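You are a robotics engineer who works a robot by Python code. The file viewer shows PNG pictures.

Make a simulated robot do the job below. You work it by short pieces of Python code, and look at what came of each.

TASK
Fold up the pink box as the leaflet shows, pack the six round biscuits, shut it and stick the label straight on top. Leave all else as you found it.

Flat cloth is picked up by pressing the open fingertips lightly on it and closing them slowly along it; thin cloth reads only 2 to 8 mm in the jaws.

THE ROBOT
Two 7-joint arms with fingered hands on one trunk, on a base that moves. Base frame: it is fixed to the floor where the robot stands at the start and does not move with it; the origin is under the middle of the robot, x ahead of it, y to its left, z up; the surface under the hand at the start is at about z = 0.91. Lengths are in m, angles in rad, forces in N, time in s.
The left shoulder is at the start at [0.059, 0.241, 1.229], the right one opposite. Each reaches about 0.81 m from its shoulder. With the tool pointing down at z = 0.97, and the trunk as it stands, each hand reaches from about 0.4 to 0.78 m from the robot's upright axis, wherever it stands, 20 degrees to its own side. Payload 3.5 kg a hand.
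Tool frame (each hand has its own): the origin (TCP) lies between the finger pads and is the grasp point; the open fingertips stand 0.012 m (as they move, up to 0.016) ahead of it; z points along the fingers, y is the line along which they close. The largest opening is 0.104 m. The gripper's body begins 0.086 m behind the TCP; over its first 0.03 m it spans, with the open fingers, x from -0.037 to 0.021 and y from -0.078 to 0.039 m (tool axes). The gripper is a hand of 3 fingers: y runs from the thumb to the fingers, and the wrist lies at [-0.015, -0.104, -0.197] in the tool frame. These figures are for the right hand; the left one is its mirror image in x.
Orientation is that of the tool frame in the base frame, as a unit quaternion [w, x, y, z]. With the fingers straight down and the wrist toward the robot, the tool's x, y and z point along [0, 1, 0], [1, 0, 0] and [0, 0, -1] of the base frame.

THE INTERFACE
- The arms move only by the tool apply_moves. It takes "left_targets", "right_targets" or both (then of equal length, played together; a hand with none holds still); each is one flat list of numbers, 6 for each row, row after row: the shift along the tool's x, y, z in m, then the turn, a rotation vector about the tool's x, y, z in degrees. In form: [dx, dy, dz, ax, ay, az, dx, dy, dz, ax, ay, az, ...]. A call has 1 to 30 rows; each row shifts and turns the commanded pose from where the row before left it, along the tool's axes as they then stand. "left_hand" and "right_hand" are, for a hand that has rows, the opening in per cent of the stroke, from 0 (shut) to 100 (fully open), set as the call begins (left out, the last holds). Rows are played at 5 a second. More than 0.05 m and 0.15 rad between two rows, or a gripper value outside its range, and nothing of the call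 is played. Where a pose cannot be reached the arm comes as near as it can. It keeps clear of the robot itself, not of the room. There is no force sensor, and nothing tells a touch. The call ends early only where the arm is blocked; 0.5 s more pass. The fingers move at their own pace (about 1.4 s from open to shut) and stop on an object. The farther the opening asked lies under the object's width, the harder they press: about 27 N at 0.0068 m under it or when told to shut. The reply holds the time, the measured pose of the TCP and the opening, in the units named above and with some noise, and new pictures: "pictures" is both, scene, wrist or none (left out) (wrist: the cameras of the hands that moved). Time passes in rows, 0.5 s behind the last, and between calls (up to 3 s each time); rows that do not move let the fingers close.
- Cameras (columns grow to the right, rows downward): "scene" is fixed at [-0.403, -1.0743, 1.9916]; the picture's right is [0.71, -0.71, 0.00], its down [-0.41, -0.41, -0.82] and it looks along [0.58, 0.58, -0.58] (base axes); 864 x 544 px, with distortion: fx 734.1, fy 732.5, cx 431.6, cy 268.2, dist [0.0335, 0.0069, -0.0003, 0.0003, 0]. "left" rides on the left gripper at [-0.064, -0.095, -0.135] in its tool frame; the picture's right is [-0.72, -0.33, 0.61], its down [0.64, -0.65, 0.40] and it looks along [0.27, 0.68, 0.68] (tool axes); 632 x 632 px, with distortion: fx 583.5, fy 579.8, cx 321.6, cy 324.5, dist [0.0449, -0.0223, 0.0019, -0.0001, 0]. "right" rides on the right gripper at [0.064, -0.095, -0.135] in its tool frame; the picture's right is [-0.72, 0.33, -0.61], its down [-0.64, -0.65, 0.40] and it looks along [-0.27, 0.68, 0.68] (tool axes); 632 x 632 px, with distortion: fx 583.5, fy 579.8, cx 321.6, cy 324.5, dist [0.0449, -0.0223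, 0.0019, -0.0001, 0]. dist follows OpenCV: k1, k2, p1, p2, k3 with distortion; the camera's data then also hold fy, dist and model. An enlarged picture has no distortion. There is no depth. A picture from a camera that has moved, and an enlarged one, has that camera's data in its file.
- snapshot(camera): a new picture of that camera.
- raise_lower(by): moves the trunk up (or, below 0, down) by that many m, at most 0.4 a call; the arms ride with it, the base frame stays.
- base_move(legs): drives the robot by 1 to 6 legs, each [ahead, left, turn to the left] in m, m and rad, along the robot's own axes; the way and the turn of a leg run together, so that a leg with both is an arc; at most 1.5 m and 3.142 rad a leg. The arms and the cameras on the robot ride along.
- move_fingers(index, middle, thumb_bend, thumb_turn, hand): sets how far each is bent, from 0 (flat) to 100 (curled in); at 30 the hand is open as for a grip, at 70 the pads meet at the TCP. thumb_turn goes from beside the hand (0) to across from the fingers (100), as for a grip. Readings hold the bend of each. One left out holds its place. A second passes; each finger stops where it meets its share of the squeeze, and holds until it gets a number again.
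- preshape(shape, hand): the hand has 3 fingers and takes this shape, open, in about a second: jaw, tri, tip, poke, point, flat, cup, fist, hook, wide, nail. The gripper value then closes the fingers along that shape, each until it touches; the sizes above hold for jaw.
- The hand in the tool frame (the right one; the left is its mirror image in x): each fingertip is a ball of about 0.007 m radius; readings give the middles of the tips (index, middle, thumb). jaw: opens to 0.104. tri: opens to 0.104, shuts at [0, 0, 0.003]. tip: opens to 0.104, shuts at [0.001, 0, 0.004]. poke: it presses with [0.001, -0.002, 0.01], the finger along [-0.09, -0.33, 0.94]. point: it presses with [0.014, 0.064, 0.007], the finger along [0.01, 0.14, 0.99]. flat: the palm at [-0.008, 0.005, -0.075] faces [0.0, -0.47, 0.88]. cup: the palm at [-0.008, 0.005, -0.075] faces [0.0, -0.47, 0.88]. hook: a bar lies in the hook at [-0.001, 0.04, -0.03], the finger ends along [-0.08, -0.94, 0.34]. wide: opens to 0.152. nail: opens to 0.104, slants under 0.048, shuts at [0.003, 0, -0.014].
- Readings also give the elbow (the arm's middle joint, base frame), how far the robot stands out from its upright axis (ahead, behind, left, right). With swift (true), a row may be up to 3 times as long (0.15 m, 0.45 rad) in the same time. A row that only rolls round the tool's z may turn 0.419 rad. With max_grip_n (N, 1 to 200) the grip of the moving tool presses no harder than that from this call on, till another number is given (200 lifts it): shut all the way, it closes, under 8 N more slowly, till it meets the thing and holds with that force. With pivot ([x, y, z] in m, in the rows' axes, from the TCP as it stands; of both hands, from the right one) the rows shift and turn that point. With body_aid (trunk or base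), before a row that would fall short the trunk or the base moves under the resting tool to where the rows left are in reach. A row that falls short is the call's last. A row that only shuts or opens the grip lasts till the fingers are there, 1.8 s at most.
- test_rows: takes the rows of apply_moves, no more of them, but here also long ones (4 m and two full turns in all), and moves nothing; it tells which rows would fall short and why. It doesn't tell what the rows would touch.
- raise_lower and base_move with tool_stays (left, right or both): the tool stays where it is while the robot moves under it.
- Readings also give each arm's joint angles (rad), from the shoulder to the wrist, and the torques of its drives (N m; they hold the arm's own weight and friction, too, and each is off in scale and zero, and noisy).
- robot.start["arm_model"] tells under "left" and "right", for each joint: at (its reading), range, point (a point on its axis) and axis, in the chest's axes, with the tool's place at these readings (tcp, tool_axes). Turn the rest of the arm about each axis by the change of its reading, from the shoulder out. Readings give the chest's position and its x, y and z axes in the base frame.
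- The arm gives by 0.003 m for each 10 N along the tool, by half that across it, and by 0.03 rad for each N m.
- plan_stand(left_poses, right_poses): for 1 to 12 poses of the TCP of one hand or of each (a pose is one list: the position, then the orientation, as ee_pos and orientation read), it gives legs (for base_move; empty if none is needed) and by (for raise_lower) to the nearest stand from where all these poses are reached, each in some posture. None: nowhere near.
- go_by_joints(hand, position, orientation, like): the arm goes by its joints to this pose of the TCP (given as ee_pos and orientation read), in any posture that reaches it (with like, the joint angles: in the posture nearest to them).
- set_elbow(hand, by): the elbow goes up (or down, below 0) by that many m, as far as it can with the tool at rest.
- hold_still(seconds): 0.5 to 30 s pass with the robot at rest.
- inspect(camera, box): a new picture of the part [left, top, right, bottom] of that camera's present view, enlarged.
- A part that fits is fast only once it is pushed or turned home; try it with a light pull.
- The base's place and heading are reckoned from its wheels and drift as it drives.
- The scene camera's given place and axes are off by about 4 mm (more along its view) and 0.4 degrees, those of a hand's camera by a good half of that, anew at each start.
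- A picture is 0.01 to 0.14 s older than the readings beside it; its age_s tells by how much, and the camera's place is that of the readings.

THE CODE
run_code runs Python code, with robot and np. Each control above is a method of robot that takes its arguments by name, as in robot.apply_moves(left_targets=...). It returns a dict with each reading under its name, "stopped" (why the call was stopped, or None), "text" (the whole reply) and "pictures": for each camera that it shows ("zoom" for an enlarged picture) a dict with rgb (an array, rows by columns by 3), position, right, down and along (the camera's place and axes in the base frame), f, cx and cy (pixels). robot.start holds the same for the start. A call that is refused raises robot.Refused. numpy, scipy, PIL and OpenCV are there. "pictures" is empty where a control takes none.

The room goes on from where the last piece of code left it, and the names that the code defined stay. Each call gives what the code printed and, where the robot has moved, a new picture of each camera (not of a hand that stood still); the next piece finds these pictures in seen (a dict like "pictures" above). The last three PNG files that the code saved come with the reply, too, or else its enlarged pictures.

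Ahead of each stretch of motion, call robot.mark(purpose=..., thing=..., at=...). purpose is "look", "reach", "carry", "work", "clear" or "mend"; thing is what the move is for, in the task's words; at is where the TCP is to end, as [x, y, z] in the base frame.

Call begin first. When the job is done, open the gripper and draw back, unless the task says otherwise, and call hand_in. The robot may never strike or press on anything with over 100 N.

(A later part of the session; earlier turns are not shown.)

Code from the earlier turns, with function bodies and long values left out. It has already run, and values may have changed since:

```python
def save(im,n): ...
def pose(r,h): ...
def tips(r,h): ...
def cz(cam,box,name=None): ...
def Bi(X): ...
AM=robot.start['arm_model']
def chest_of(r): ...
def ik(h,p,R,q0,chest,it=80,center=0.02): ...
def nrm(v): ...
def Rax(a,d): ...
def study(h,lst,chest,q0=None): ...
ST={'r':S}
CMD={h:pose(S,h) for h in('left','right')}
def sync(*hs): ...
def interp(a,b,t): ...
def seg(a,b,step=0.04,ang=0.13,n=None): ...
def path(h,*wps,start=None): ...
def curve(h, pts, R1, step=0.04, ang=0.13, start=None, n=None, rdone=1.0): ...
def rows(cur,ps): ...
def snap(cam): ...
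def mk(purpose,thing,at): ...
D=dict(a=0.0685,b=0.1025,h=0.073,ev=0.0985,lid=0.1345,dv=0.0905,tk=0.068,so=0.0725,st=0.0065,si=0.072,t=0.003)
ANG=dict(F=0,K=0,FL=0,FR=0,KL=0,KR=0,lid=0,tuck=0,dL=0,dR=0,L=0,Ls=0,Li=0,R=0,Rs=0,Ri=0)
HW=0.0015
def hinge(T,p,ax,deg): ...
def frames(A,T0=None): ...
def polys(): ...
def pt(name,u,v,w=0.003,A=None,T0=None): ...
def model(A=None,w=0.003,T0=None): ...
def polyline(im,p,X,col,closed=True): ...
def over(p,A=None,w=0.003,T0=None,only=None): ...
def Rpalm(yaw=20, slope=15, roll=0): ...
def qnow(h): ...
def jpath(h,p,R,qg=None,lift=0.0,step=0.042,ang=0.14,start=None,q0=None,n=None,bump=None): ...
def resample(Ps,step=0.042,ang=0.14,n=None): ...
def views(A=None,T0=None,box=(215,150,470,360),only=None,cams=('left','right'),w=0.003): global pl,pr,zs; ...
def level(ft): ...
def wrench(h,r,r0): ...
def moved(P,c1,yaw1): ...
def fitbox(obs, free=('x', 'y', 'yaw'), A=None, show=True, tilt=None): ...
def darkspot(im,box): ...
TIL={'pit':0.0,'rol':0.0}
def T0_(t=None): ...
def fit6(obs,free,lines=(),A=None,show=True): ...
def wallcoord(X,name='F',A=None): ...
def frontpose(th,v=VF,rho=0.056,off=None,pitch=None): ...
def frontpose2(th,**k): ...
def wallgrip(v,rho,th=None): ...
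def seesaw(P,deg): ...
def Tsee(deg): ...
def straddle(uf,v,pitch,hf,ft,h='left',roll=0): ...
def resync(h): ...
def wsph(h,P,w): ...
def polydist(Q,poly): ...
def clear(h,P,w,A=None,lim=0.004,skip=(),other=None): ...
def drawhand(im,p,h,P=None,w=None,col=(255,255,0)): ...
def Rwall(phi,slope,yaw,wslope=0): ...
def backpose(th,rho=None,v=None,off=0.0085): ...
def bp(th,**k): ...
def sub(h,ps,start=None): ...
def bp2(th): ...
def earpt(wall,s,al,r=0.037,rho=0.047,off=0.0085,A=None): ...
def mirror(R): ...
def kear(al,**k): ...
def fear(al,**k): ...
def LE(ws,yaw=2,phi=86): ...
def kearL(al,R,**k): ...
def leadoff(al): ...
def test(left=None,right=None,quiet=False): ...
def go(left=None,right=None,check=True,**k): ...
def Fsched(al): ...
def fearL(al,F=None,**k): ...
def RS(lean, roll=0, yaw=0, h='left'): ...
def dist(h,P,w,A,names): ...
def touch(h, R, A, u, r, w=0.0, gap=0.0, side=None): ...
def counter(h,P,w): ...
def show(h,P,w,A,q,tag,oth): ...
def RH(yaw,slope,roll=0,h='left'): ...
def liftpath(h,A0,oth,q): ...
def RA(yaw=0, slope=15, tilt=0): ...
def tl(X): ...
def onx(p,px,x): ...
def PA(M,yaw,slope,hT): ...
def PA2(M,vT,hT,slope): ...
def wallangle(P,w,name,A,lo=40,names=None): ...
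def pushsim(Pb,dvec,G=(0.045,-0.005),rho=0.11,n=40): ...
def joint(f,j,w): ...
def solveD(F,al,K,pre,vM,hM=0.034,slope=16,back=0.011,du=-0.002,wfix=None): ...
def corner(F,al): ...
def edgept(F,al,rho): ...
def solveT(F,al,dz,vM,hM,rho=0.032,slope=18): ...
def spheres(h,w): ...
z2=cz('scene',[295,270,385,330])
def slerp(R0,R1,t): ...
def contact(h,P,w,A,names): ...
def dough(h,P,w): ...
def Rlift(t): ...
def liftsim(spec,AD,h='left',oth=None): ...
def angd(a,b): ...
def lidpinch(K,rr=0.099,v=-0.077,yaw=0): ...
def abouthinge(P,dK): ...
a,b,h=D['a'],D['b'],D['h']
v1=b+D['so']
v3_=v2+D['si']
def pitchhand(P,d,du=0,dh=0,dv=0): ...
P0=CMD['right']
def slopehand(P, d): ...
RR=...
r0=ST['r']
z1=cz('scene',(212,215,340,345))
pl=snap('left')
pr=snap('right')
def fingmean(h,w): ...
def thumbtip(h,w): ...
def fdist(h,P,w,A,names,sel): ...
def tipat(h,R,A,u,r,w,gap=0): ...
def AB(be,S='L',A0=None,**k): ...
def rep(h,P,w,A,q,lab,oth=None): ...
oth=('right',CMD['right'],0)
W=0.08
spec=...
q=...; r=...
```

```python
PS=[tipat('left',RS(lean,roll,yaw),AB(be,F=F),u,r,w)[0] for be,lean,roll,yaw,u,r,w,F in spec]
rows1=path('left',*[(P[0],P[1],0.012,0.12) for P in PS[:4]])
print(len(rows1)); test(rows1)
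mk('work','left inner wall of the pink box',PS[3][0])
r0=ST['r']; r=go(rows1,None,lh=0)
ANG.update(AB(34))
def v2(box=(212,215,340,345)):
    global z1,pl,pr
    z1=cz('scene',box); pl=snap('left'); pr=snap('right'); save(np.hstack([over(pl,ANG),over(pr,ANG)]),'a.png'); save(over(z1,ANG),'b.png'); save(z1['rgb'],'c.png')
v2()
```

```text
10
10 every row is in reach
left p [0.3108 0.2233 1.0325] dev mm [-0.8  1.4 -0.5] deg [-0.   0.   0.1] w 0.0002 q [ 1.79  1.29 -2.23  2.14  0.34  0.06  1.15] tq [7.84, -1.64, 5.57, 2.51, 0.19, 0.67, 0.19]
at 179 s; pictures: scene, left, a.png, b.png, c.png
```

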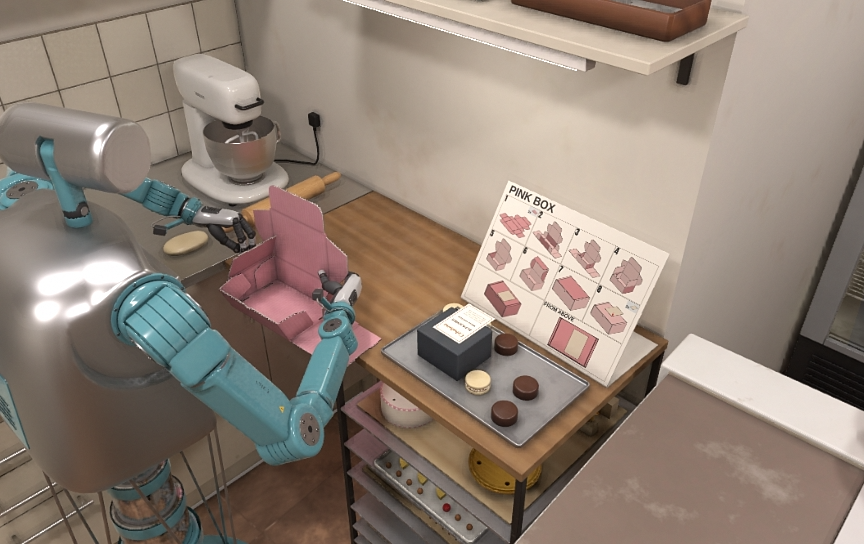

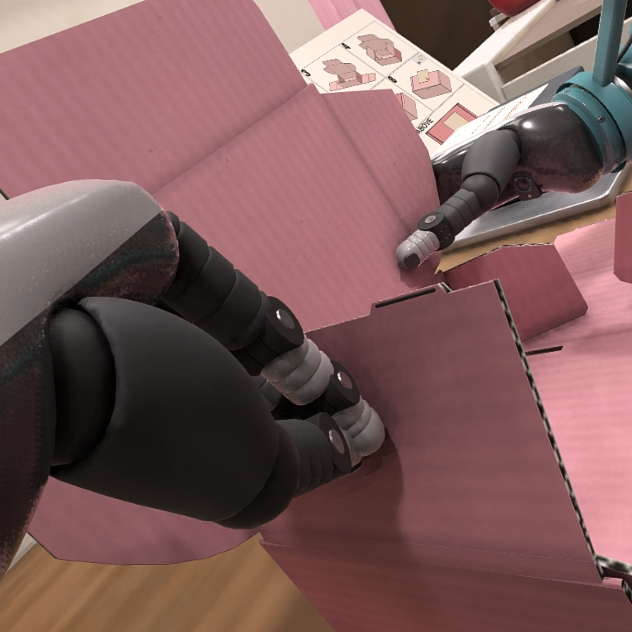

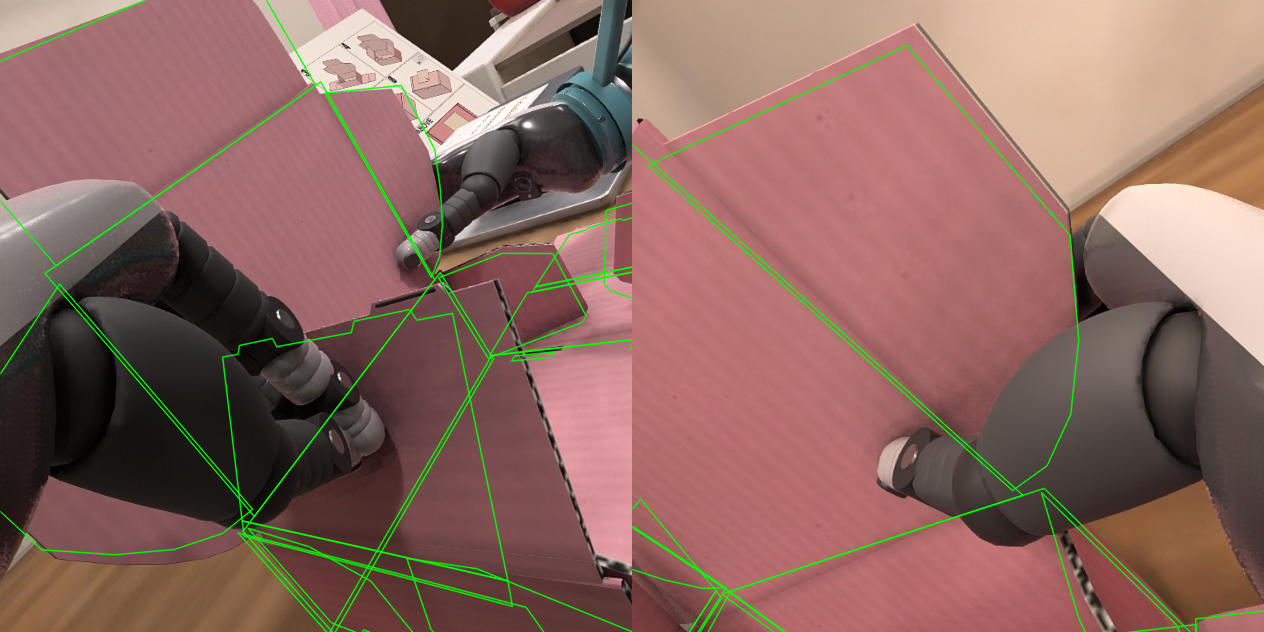

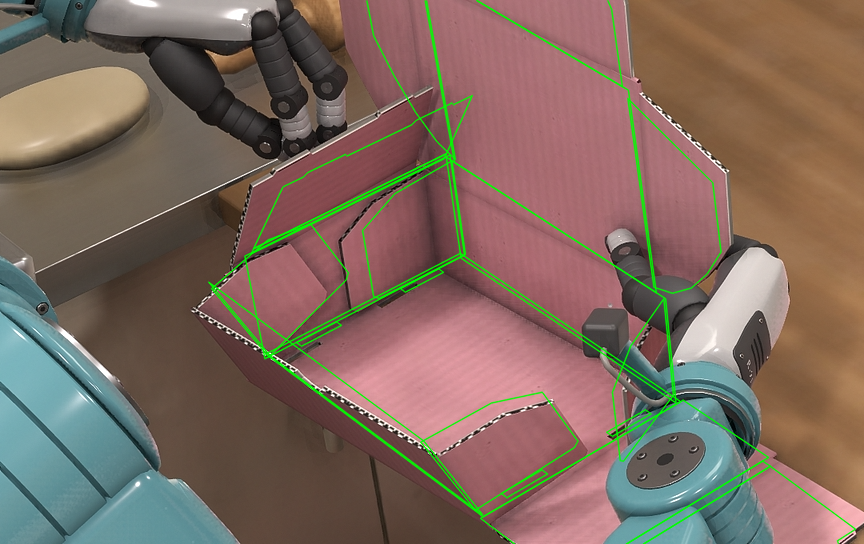

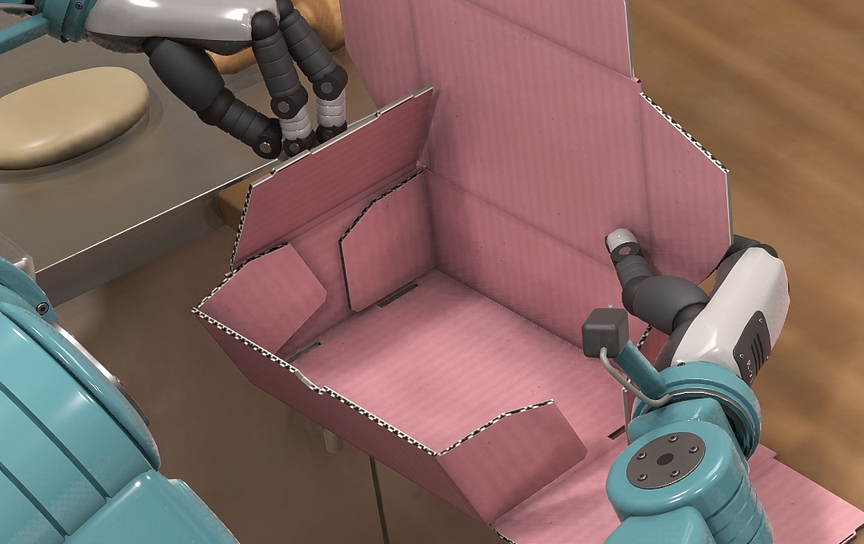

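```python
obs=[(z1,'base',(a-.002,.099,.003),(436,268)),(z1,'F',(-a-h,.1,.0015),(194,311)),(z1,'F',(-a-h,-.1,.0015),(438,455)),(z1,'base',(-a,-.1,.0015),(491,526)),
(z1,'Li',(-.063,v3_,.003),(253,186)),(z1,'Li',(.063,v3_,.003),(433,90)),(z1,'K',(a+h,.1,.003),(426,169)),(z1,'dR',(.247,-.1555,.003),(726,172)),
(pl,'Li',(-.063,v3_,0),(496,280)),(pl,'L',(.0703,v1,0),(261,541)),(pl,'Li',(-.066,v2,0),(596,558)),(pl,'L',(-.066,v1,0),(602,580)),(pr,'dR',(.247,-.1555,.003),(283,24)),
(z1,'base',(.0225,.0965,.003),(381,305)),(z1,'base',(.05,.0965,.003),(416,285)),(z1,'base',(-.0225,.0965,.003),(320,344)),(z1,'base',(.0225,-.0965,.003),(610,437)),(pl,'base',(.0225,-.0965,.003),(562,348)),
(z1,'FL',(-.123,.164,.003),(289,243)),(z1,'FL',(-.0755,.164,.003),(325,299)),(z1,'KL',(.123,.164,.003),(342,240)),(z1,'KL',(.0755,.164,.003),(352,310)),(z1,'FR',(-.123,-.164,0),(552,402)),(z1,'FR',(-.0755,-.164,0),(586,454))]
ANG.update(fit6(obs,['x','y','yaw','F','K','L','Ls','Li','lid','FL','KL','FR','rol','pit']))
save(over(z1,ANG,T0=T0_()),'a.png'); save(over(pl,ANG,T0=T0_()),'b.png')
z2=cz('left',(430,430,632,632)); save(z2['rgb'],'c.png')
print(contact('left',pose(ST['r'],'left'),0,ANG,['L','Ls','Li']), dist('left',pose(ST['r'],'left'),0,ANG,['L','Ls','Li']))
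```

```text
Traceback (most recent call last):
  File "code149", line 6, in <module>
    ANG.update(fit6(obs,['x','y','yaw','F','K','L','Ls','Li','lid','FL','KL','FR','rol','pit']))
               ~~~~^^^^^^^^^^^^^^^^^^^^^^^^^^^^^^^^^^^^^^^^^^^^^^^^^^^^^^^^^^^^^^^^^^^^^^^^^^^^
  File "code31", line 21, in fit6
    s_=least_squares(f,np.zeros(len(free))); e=np.linalg.norm(f(s_.x)[:-len(free)].reshape(-1,3),axis=1); A2=setx(s_.x)
  File "code31", line 17, in f
    X=pt(n,*uvw,A=A2,T0=T0_()); o,d=ray(p,px); e=(X-o)-d*((X-o)@d); out+=list(e*1000)
  File "code14", line 30, in pt
    T=frames(A or ANG,T0)[name]; return B(T[0]@np.array([u,v,w])+T[1])
                                          ~~~~^~~~~~~~~~~~~~~~~~
TypeError: unsupported operand type(s) for *: 'float' and 'function'
at 179 s; pictures: none, as the robot has not moved
```

```python
look=v2; V1=b+D['so'];V2=V1+D['st'];V3=V2+D['si']
obs[10]=(pl,'Li',(-.066,V2,0),(596,558))
ANG.update(fit6(obs,['x','y','yaw','F','K','L','Ls','Li','lid','FL','KL','FR','rol','pit']))
save(over(z1,ANG,T0=T0_()),'a.png'); save(over(pl,ANG,T0=T0_()),'b.png')
z2=cz('left',(430,430,632,632)); save(z2['rgb'],'c.png')
print(contact('left',pose(ST['r'],'left'),0,ANG,['L','Ls','Li']), dist('left',pose(ST['r'],'left'),0,ANG,['L','Ls','Li']))
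```

```text
c [0.3299 0.1265 0.9097] yaw 4.97 {'pit': -0.6, 'rol': -0.2} {'F': 69.2, 'K': 86.4, 'L': 91.7, 'Ls': 23.3, 'Li': -2.7, 'lid': 2.6, 'FL': 87.9, 'KL': 89.3, 'FR': 71.7} res mm [1.9 0.9 1.1 1.7 2.3 0.7 1.3 0.1 1.  1.4 0.5 0.9 0.9 1.6 0.5 0.4 1.1 1.3 1.  3.5 0.6 0.6 1.3 1.5]
('Li', 'itip', array([-0.0108,  0.2257]), array([0.3121, 0.2069, 1.0308]), array([ 0.0802, -0.9217, -0.3796])) (np.float64(-0.0006332140915627739), 'Li', 'itip')
at 179 s; pictures: a.png, b.png, c.png
```

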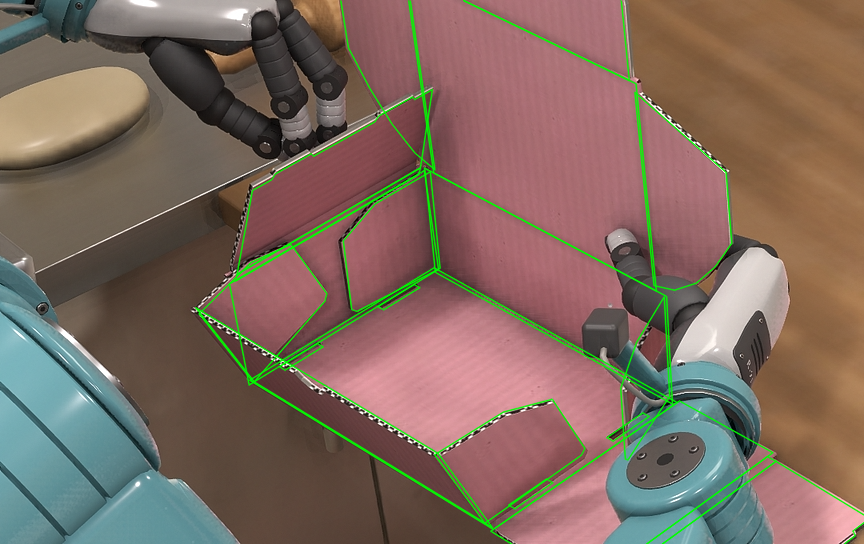

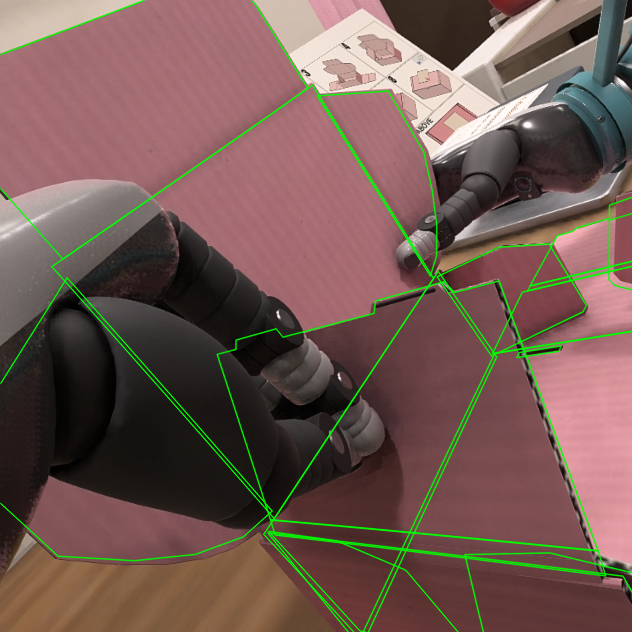

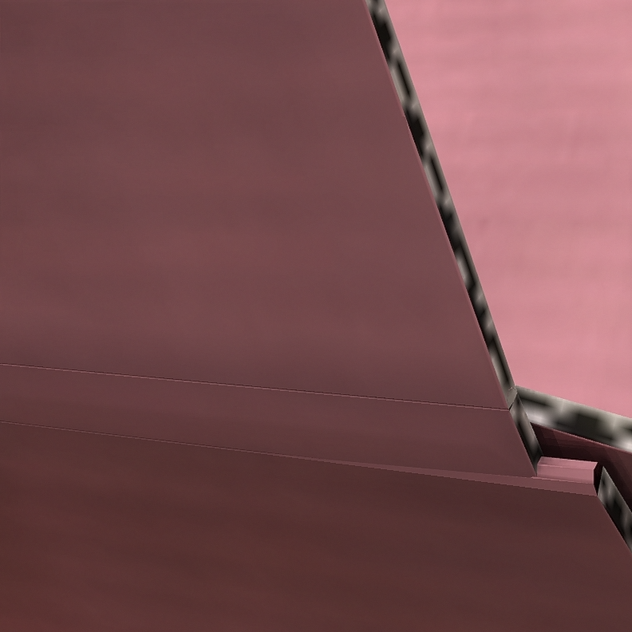

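```python
TIL.update(pit=0,rol=0)
print('right dev',np.round((pose(ST['r'],'right')[0]-CMD['right'][0])*1000,1))
def solve_beta(h,P,w,A0=None):
    S='L' if h=='left' else 'R'
    for be in np.arange(0,181,1.):
        A=AB(be,S,A0); g=fdist(h,P,w,A,[S+'s',S+'i'],'im')
        T=frames(A)[S+'i']; Q=(Bi(P[0]+P[1]@fingmean(h,w))-T[1])@T[0]
        if g[0]>=0 and Q[2]<0: return int(be),np.round([Q[0],abs(Q[1])-V2],3),g[2]
A=AB(38); P1,d,g=tipat('left',RS(-15,28,-52),A,-.022,.05,W)
rows1=seg(CMD['left'],P1,n=4)
for P in rows1: print([solve_beta('left',P,w) for w in (0,.04,.08)])
print(solve_beta('left',P1,.09))
q=rep('left',P1,W,A,ST['r']['left_joint angles'],'open',oth); test(rows1)
```

```text
right dev [-0.3  2.9  1.1]
[(28, array([-0.015,  0.037]), 'itip'), (34, array([-0.003,  0.051]), 'itip'), (38, array([0.009, 0.065]), 'itip')]
[(29, array([-0.026,  0.033]), 'itip'), (35, array([-0.014,  0.046]), 'itip'), (38, array([-0.001,  0.06 ]), 'itip')]
[(29, array([-0.038,  0.028]), 'itip'), (35, array([-0.025,  0.041]), 'itip'), (38, array([-0.011,  0.055]), 'itip')]
[(30, array([-0.05 ,  0.024]), 'itip'), (36, array([-0.036,  0.037]), 'itip'), (38, array([-0.022,  0.05 ]), 'itip')]
(39, array([-0.019,  0.053]), 'itip')
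open tcp [-0.057  0.102  0.107] th [-0.09   0.127  0.083] fi [-0.022  0.077  0.126] | Li/itip 0 | q [ 0.82  1.44 -1.34  2.35 -0.03 -0.18  1.42] m 0.16 e 0.000 elb [-0.02  0.58  1.24]
4 every row is in reach
at 179 s; pictures: scene
```

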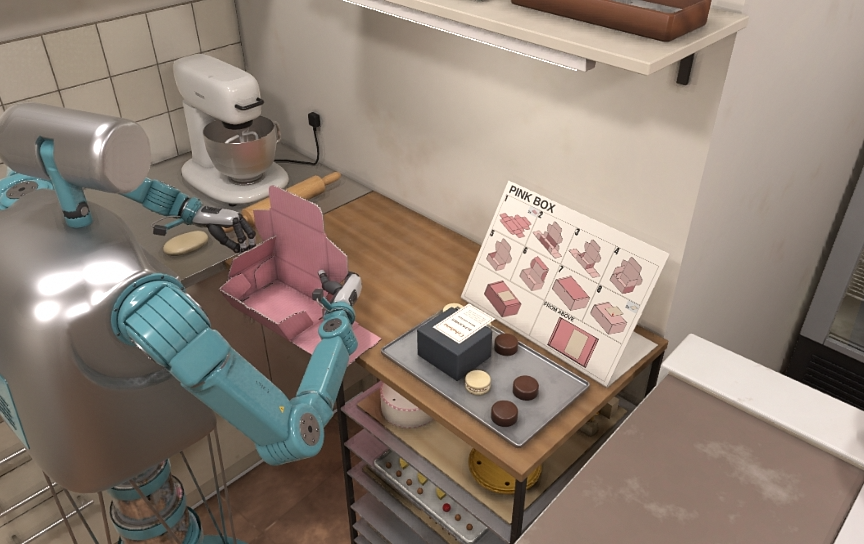

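```python
rows1=[CMD['left']]+seg(CMD['left'],P1,n=6)+[P1]*2
Pr=(CMD['right'][0]+[0,0,-0.001],CMD['right'][1])
mk('work','left inner wall of the pink box',P1[0])
r=go(rows1,[Pr],lh=77,rh=0)
ANG.update(AB(38)); look()
```

```text
left p [0.2646 0.2257 1.017 ] dev mm [ 0.3  2.1 -0.1] deg [ 0.  0. -0.] w 0.0792 q [ 0.86  1.45 -1.38  2.35 -0.07 -0.17  1.46] tq [4.94, 4.28, 4.05, 3.26, -0.08, 0.44, 0.07]
right p [0.4104 0.0562 1.0092] dev mm [-0.3  3.   2.1] deg [ 0.2 -0.5 -0.2] w 0.0001 q [ 0.42  0.35 -0.68  1.55  1.77 -0.22  0.21] tq [8.7, 1.57, 1.21, 2.84, -0.21, -0.23, -0.37]
at 181 s; pictures: scene, left, a.png, b.png, c.png
```

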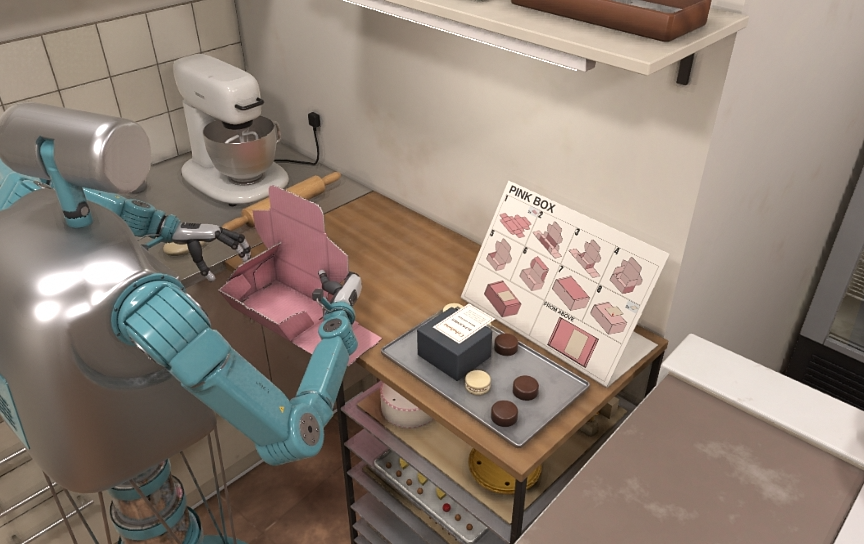

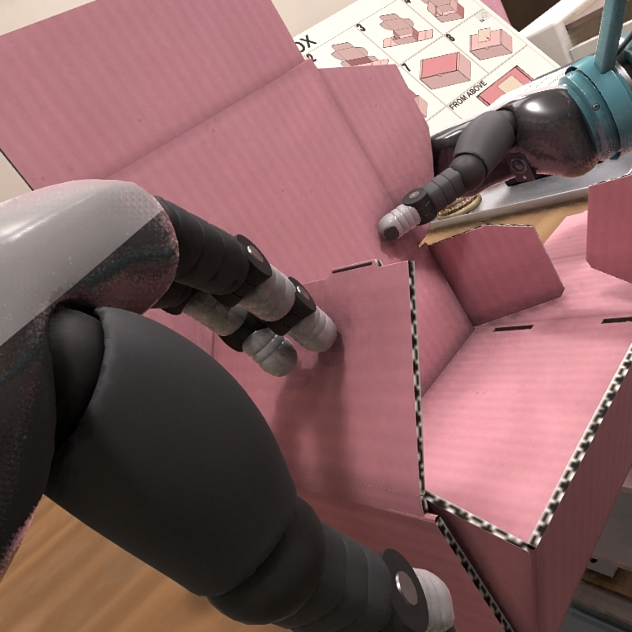

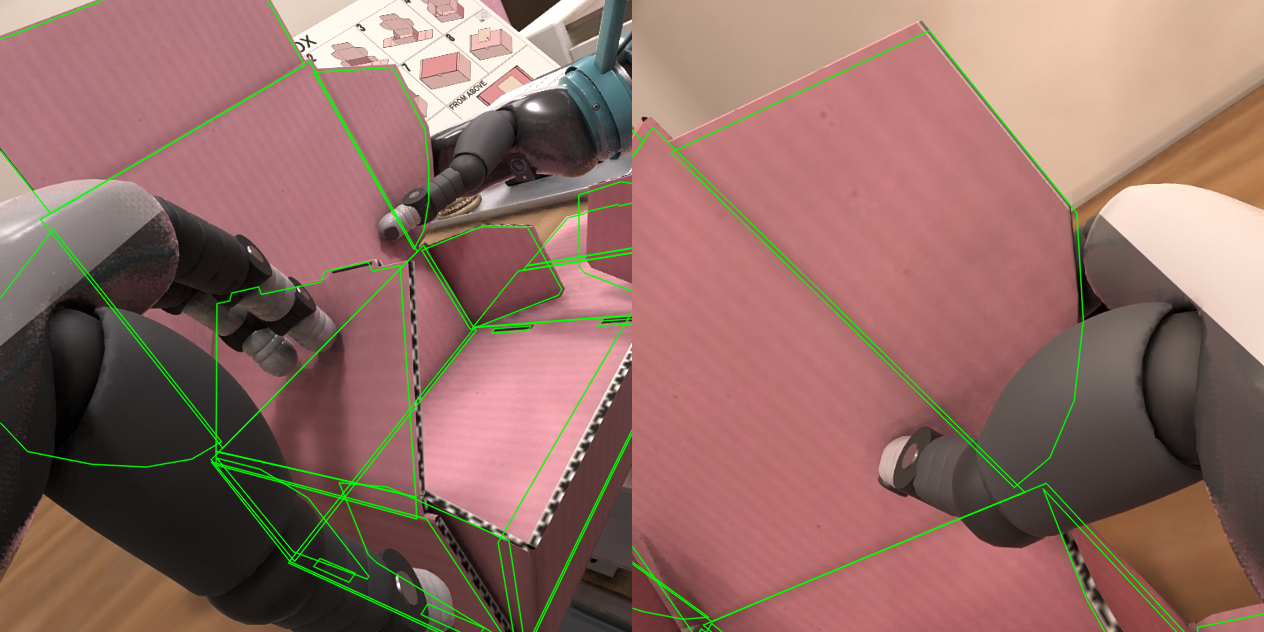

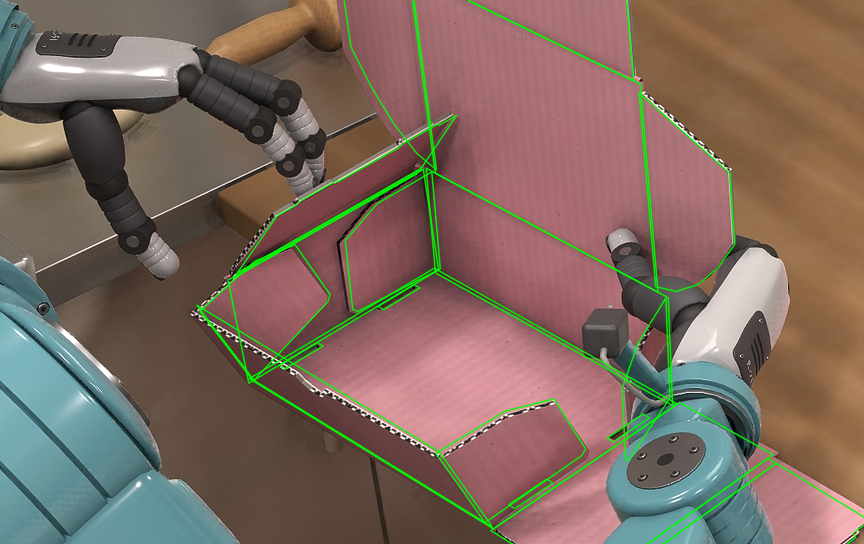

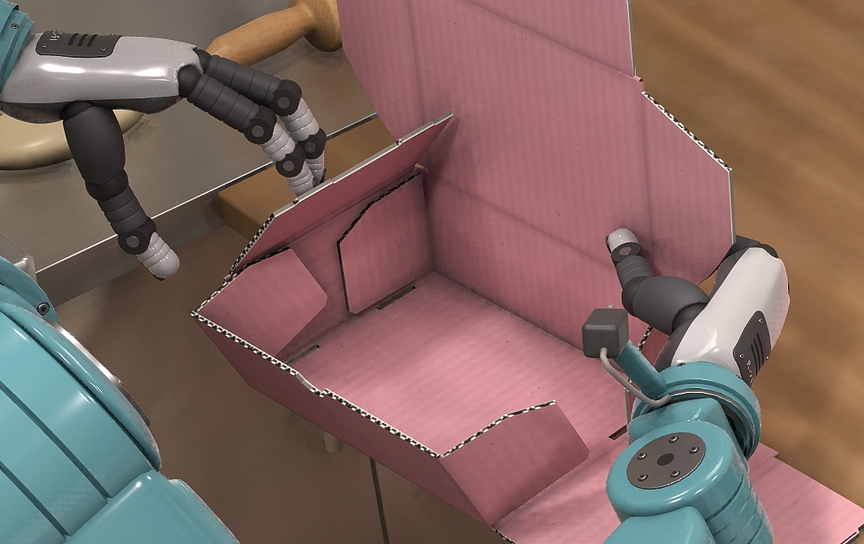

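```python
obs=[(z1,'base',(a-.002,.099,.003),(433,270)),(z1,'F',(-a-h,.1,.0015),(193,314)),(z1,'F',(-a-h,-.1,.0015),(441,457)),(z1,'base',(-a,-.1,.0015),(493,527)),
(z1,'Li',(-.063,V3,.003),(274,215)),(z1,'Li',(.063,V3,.003),(453,115)),(z1,'dR',(.247,-.1555,.003),(729,170)),
(pl,'Li',(-.063,V3,0),(408,261)),(pl,'Li',(-.066,V2,0),(419,493)),(pl,'L',(-.0703,V1,0),(437,520)),(pl,'F',(-a-h,.1,.0015),(531,546)),(pr,'dR',(.247,-.1555,.003),(287,21)),
(z1,'base',(.0225,.0965,.003),(378,307)),(z1,'base',(.05,.0965,.003),(413,287)),(z1,'base',(-.0225,.0965,.003),(318,346)),(z1,'base',(.0225,-.0965,.003),(611,437)),(pl,'base',(.0225,-.0965,.003),(532,327)),(pl,'base',(.05,-.0965,.003),(495,330)),(pl,'base',(-.0225,-.0965,.003),(603,321)),
(z1,'FL',(-.123,.164,.003),(290,248)),(z1,'FL',(-.0755,.164,.003),(326,303)),(z1,'KL',(.123,.164,.003),(340,242)),(z1,'KL',(.0755,.164,.003),(350,312)),(z1,'FR',(-.123,-.164,0),(555,402)),(z1,'FR',(-.0755,-.164,0),(589,454))]
ANG.update(fit6(obs,['x','y','yaw','F','K','L','Ls','lid','FL','KL','FR']))
def frompts(h,Pf,Pt,lean):
    # hand whose thumb->finger line runs Pt->Pf (box frame)
    d=nrm(np.array(Pf)-np.array(Pt)); roll=np.degrees(np.arcsin(d[2])); s=1 if h=='left' else -1
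    yaw=-np.degrees(np.arctan2(d[0],-s*d[1])); return roll,yaw
q=ST['r']['left_joint angles']; F0=ANG['F']; oth=('right',CMD['right'],0)
spec=[(41,-19,31,-60,-.032,.05,W,F0),(44,-22,35,-69,-.04,.049,W,F0),(47,-24,40,-74,-.04,.048,W,F0),(50,-24,41,-75,-.032,.047,W,F0+2),(54,-24,41,-75,-.02,.046,W,F0+11),(58,-24,41,-74,-.009,.045,W,89),(68,-22,37,-73,-.005,.043,W,89),(80,-20,30,-71,0,.04,W,89)]
PS=[]
for be,lean,roll,yaw,u,r,w,F in spec:
    A=AB(be,F=F); P,d,g=tipat('left',RS(lean,roll,yaw),A,u,r,w); q=rep('left',P,w,A,q,(be,round(float(d),3),g[2]),oth); PS.append(P)
```

```text
c [0.3283 0.1253 0.9097] yaw 5.88 {'pit': 0.0, 'rol': 0.0} {'F': 68.1, 'K': 86.3, 'L': 90.6, 'Ls': 36.5, 'lid': 3.0, 'FL': 91.7, 'KL': 89.5, 'FR': 71.4} res mm [2.6 1.2 1.3 1.8 1.4 0.5 1.4 2.4 0.7 0.8 1.9 2.4 2.2 0.9 1.  1.9 1.3 1.2 1.3 1.1 3.3 0.8 0.8 1.1 1.3]
(41, 0.012, 'itip') tcp [-0.069  0.094  0.104] th [-0.104  0.113  0.077] fi [-0.032  0.074  0.124] | Li/itip 0 | q [ 0.35  1.41 -0.99  2.43 -0.5  -0.35  1.83] m 0.08 e 0.000 elb [-0.03  0.57  1.22]
(44, 0.012, 'itip') tcp [-0.078  0.086  0.099] th [-0.114  0.099  0.069] fi [-0.04   0.072  0.122] | Li/itip 0 | q [ 0.03  1.3  -0.79  2.47 -0.73 -0.52  1.92] m 0.04 e 0.000 elb [-0.05  0.57  1.18]
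(47, 0.011, 'itip') tcp [-0.077  0.08   0.093] th [-0.111  0.089  0.06 ] fi [-0.04   0.07   0.119] | Li/itip 0 | q [-0.2   1.14 -0.63  2.43 -0.92 -0.52  1.93] m 0.08 e 0.000 elb [-0.08  0.55  1.14]
(50, 0.011, 'itip') tcp [-0.069  0.078  0.089] th [-0.103  0.086  0.056] fi [-0.032  0.069  0.117] | F/ttip 5; Li/itip 0 | q [-0.26  1.04 -0.53  2.4  -0.86 -0.46  1.81] m 0.11 e 0.000 elb [-0.1   0.53  1.12]
(54, 0.011, 'itip') tcp [-0.057  0.075  0.086] th [-0.091  0.083  0.053] fi [-0.02   0.066  0.113] | F/ttip 3; Li/itip 0 | q [-0.25  0.97 -0.48  2.37 -0.74 -0.4   1.68] m 0.15 e 0.000 elb [-0.1   0.52  1.1 ]
(58, 0.01, 'itip') tcp [-0.046  0.074  0.082] th [-0.079  0.082  0.049] fi [-0.009  0.064  0.11 ] | F/ttip 1; Li/itip 0 | q [-0.22  0.93 -0.46  2.32 -0.63 -0.34  1.57] m 0.19 e 0.000 elb [-0.1   0.52  1.09]
(68, 0.009, 'itip') tcp [-0.043  0.071  0.076] th [-0.079  0.08   0.046] fi [-0.005  0.06   0.101] | F/ttip 1; Li/itip 0 | q [-0.11  0.98 -0.56  2.34 -0.47 -0.44  1.47] m 0.17 e 0.000 elb [-0.08  0.52  1.1 ]
(80, 0.01, 'mtip') tcp [-0.041  0.071  0.072] th [-0.079  0.083  0.046] fi [0.    0.058 0.092] | F/ttip 1; L/tIP 6; Li/mtip 0 | q [ 0.08  1.06 -0.69  2.37 -0.2  -0.56  1.35] m 0.15 e 0.000 elb [-0.04  0.54  1.12]
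at 181 s; pictures: none, as the robot has not moved
```

```python
q=ST['r']['left_joint angles']
spec=[(40,-23,31,-60,-.03,.05,W,F0),(42,-30,35,-69,-.037,.049,W,F0),(44,-32,40,-75,-.037,.048,W,F0),(46,-32,42,-77,-.028,.047,W,F0+5),(49,-30,42,-77,-.018,.046,W,F0+13),(53,-28,42,-76,-.008,.045,W,89)]
PS=[]
for be,lean,roll,yaw,u,r,w,F in spec:
    A=AB(be,F=F); P,d,g=tipat('left',RS(lean,roll,yaw),A,u,r,w); q=rep('left',P,w,A,q,(be,round(float(d),3),g[2]),oth); PS.append(P)
rows1=path('left',*[(P[0],P[1],0.008,0.12) for P in PS]); t=test(rows1)
if 'every row is in reach' in t:
    mk('work','front wall of the pink box',PS[-1][0]); r=go(rows1,None,lh=77); ANG.update(AB(53,F=88)); look()
```

```text
(40, 0.011, 'itip') tcp [-0.067  0.095  0.104] th [-0.102  0.114  0.078] fi [-0.03   0.075  0.124] | Li/itip 0 | q [ 0.2   1.4  -0.81  2.38 -0.53 -0.22  1.9 ] m 0.14 e 0.000 elb [-0.04  0.57  1.21]
(42, 0.011, 'itip') tcp [-0.075  0.088  0.099] th [-0.111  0.1    0.07 ] fi [-0.037  0.073  0.122] | Li/itip 0 | q [-0.29  1.18 -0.37  2.38 -0.62 -0.2   1.85] m 0.13 e 0.000 elb [-0.08  0.56  1.16]
(44, 0.011, 'itip') tcp [-0.074  0.082  0.094] th [-0.109  0.09   0.062] fi [-0.037  0.072  0.121] | Li/itip 0 | q [-0.42  0.93 -0.25  2.36 -0.59 -0.15  1.63] m 0.16 e 0.000 elb [-0.13  0.52  1.1 ]
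(46, 0.011, 'itip') tcp [-0.065  0.08   0.091] th [-0.098  0.086  0.057] fi [-0.028  0.071  0.119] | F/ttip 4; Li/itip 0 | q [-0.41  0.83 -0.25  2.33 -0.53 -0.13  1.49] m 0.19 e 0.000 elb [-0.14  0.5   1.08]
(49, 0.011, 'itip') tcp [-0.055  0.078  0.088] th [-0.088  0.084  0.055] fi [-0.018  0.07   0.116] | F/ttip 3; Li/itip 0 | q [-0.36  0.83 -0.29  2.32 -0.47 -0.18  1.41] m 0.20 e 0.000 elb [-0.13  0.5   1.08]
(53, 0.01, 'itip') tcp [-0.045  0.076  0.085] th [-0.078  0.083  0.052] fi [-0.008  0.068  0.113] | F/ttip 0; Li/itip 0 | q [-0.31  0.83 -0.32  2.3  -0.42 -0.21  1.35] m 0.22 e 0.000 elb [-0.12  0.5   1.08]
13 every row is in reach
left p [0.2743 0.1972 0.9955] dev mm [-1.8  0.8  0.7] deg [ 0.   0.3 -0.1] w 0.0795 q [ 0.15  1.18 -0.95  2.3  -1.11 -0.55  2.26] tq [5.34, 5.6, 3.43, 4.24, -0.32, -0.23, 0.02]
at 184 s; pictures: scene, left, a.png, b.png, c.png
```

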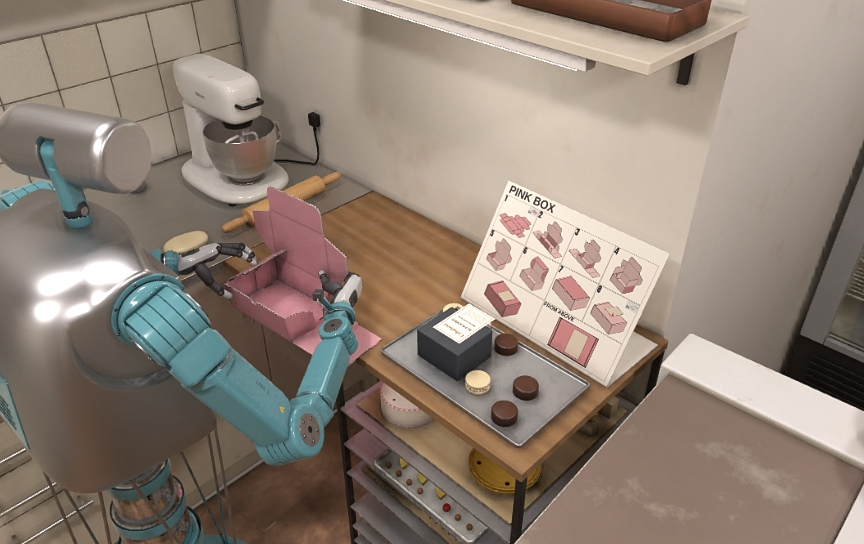

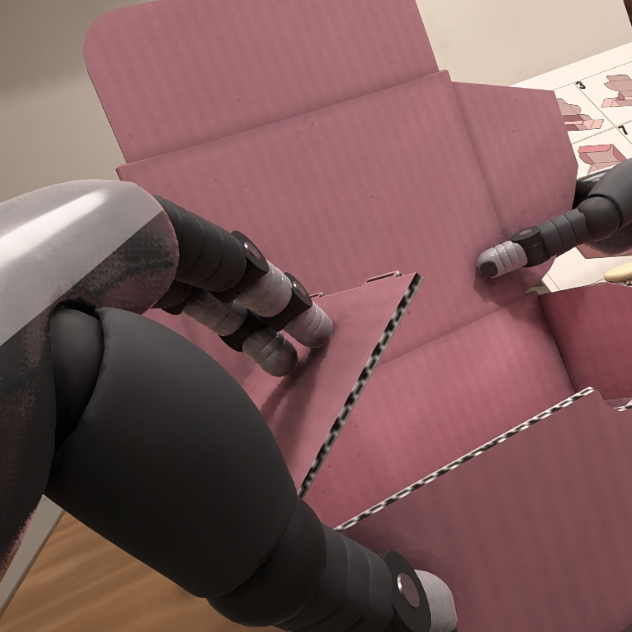

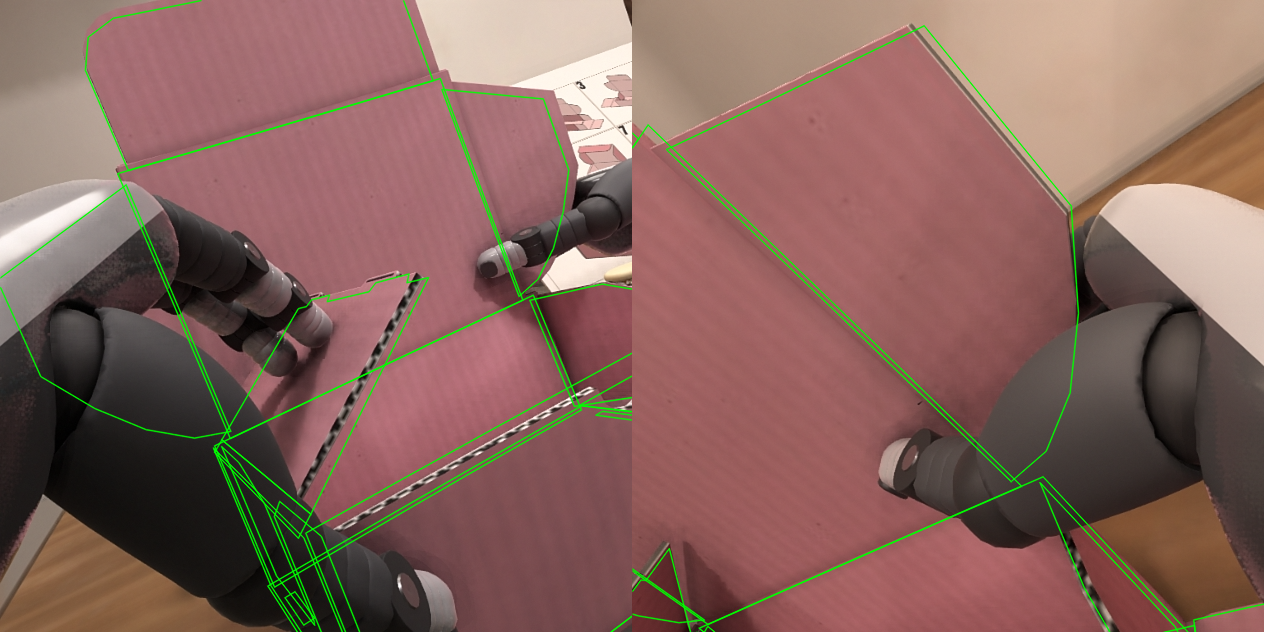

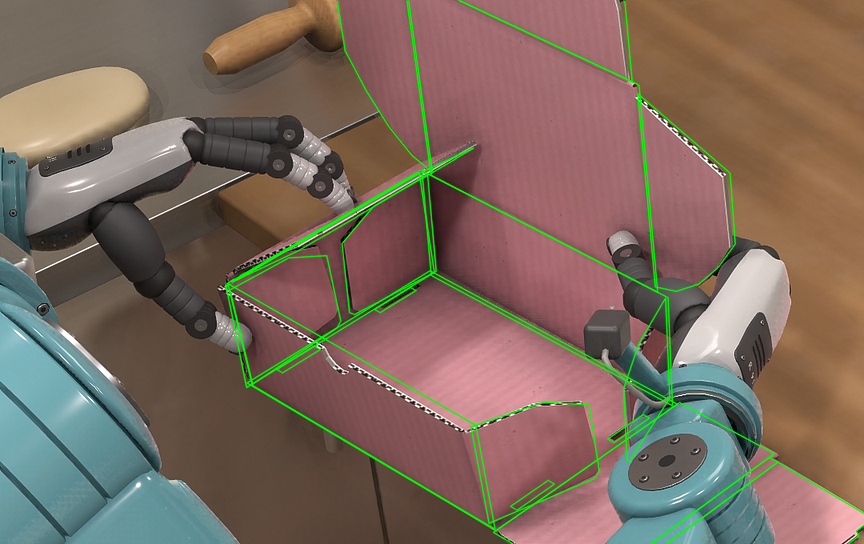

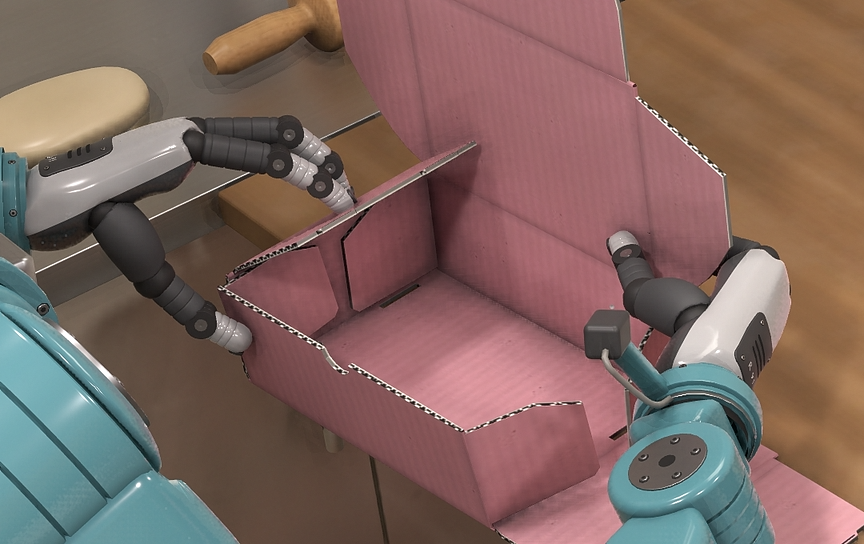

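```python
obs=[(z1,'base',(a-.002,.099,.003),(437,268)),(z1,'F',(-a-h,.1,.0015),(221,288)),(z1,'F',(-a-h,-.1,.0015),(466,432)),(z1,'base',(-a,-.1,.0015),(492,527)),
(z1,'Li',(.063,V3,.003),(477,144)),(z1,'dR',(.247,-.1555,.003),(723,175)),
(pl,'Li',(-.063,V3,0),(415,273)),(pr,'dR',(.247,-.1555,.003),(277,25)),(pl,'dR',(.247,-.1555,.003),(556,91)),(pr,'Li',(.063,V3,.003),(39,547)),
(z1,'base',(.0225,.0965,.003),(383,305)),(z1,'base',(.05,.0965,.003),(418,285)),(z1,'base',(.0225,-.0965,.003),(611,437)),
(z1,'FL',(-.123,.164,.003),(317,246)),(z1,'FL',(-.0755,.164,.003),(336,311)),(z1,'KL',(.123,.164,.003),(344,240)),(z1,'KL',(.0755,.164,.003),(353,311)),(z1,'FR',(-.123,-.164,0),(581,403)),(z1,'FR',(-.0755,-.164,0),(597,470))]
lines=[(pl,'F',(-a-h,.1,0),(-a-h,0,0),(345,530)),(pl,'F',(-a-h,.1,0),(-a-h,0,0),(592,391)),(pl,'Li',(-.066,V2,0),(-.063,V3,0),(299,490))]
ANG.update(fit6(obs,['x','y','yaw','F','K','L','Ls','lid','FL','KL','FR'],lines))
Pm=pose(ST['r'],'left'); print(clear('left',Pm,W,ANG,0.01)); print(Bi(tips(ST['r'],'left')))
```

```text
c [0.3302 0.1258 0.9097] yaw 5.05 {'pit': 0.0, 'rol': 0.0} {'F': 83.4, 'K': 87.0, 'L': 89.8, 'Ls': 53.1, 'lid': 5.6, 'FL': 86.2, 'KL': 89.3, 'FR': 72.1} res mm [2.3 1.  1.3 1.  1.  2.5 1.2 1.3 2.2 1.8 1.9 0.8 1.7 0.3 1.6 0.9 0.6 1.  1.8 1.1 0.7 0.4]
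F/ttip -0; FL/tIP 6; Li/itip 0
[[-0.016   0.0612  0.1173]
 [-0.0084  0.0746  0.1102]
 [-0.0833  0.0825  0.0506]]
at 184 s; pictures: none, as the robot has not moved
```

```python
q=ST['r']['left_joint angles']
spec=[(59,-26,40,-75,-.005,.044,W,89),(68,-23,36,-73,-.001,.043,W,89.5),(78,-20,31,-71,.003,.042,W,89.5),(87,-17,25,-70,.006,.041,W,89.5),(93,-15,22,-69,.007,.041,W,89.5)]
PS=[]
for be,lean,roll,yaw,u,r,w,F in spec:
    A=AB(be,F=F); P,d,g=tipat('left',RS(lean,roll,yaw),A,u,r,w); q=rep('left',P,w,A,q,(be,round(float(d),3),g[2]),oth); PS.append(P)
print(np.round(Bi(CMD['left'][0]+CMD['left'][1]@thumbtip('left',W)),4))
```

```text
(59, 0.01, 'itip') tcp [-0.042  0.073  0.082] th [-0.077  0.082  0.049] fi [-0.005  0.064  0.108] | F/ttip -1; Li/itip 0 | q [-0.01  1.09 -0.71  2.3  -0.87 -0.43  1.97] m 0.22 e 0.000 elb [-0.06  0.54  1.12]
(68, 0.009, 'itip') tcp [-0.04   0.071  0.077] th [-0.076  0.081  0.047] fi [-0.001  0.06   0.101] | F/ttip -2; FL/tIP 6; L/tIP 5; Li/itip 0 | q [ 0.05  1.08 -0.72  2.32 -0.55 -0.46  1.67] m 0.20 e 0.000 elb [-0.05  0.54  1.12]
(78, 0.009, 'mtip') tcp [-0.037  0.07   0.073] th [-0.075  0.082  0.046] fi [0.003 0.057 0.093] | F/ttip -2; FL/tIP 4; L/tIP 3; Li/mtip 0 | q [ 0.18  1.1  -0.8   2.34 -0.28 -0.54  1.47] m 0.17 e 0.000 elb [-0.03  0.54  1.13]
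(87, 0.01, 'mtip') tcp [-0.036  0.069  0.071] th [-0.076  0.083  0.049] fi [0.006 0.056 0.087] | F/ttip -2; FL/tIP 3; L/tIP 3; Ls/tIP 5; Li/mtip 0 | q [ 0.32  1.1  -0.88  2.37 -0.03 -0.67  1.31] m 0.15 e 0.000 elb [-0.01  0.54  1.13]
(93, 0.011, 'mtip') tcp [-0.035  0.069  0.069] th [-0.076  0.084  0.049] fi [0.007 0.054 0.083] | F/ttip -1; FL/tIP 2; L/tIP 3; Ls/tIP 5; Li/mtip 0 | q [ 0.37  1.09 -0.89  2.37  0.09 -0.74  1.21] m 0.14 e 0.000 elb [-0.    0.54  1.13]
[-0.081   0.0818  0.0516]
at 184 s; pictures: none, as the robot has not moved
```

```python
rows1=path('left',*[(P[0],P[1],0.008,0.12) for P in PS]); t=test(rows1)
if 'every row is in reach' in t:
    mk('work','left inner wall of the pink box',PS[-1][0]); r=go(rows1,None,lh=77); ANG.update(AB(93,F=89)); look()
```

```text
5 every row is in reach
left p [0.2874 0.193  0.9784] dev mm [-1.4  1.5 -0.3] deg [-0.1  0.1  0.2] w 0.0779 q [ 0.66  1.17 -1.23  2.38 -0.04 -0.74  1.45] tq [6.29, 4.11, 3.42, 2.77, 0.01, 0.3, 0.02]
at 186 s; pictures: scene, left, a.png, b.png, c.png
```

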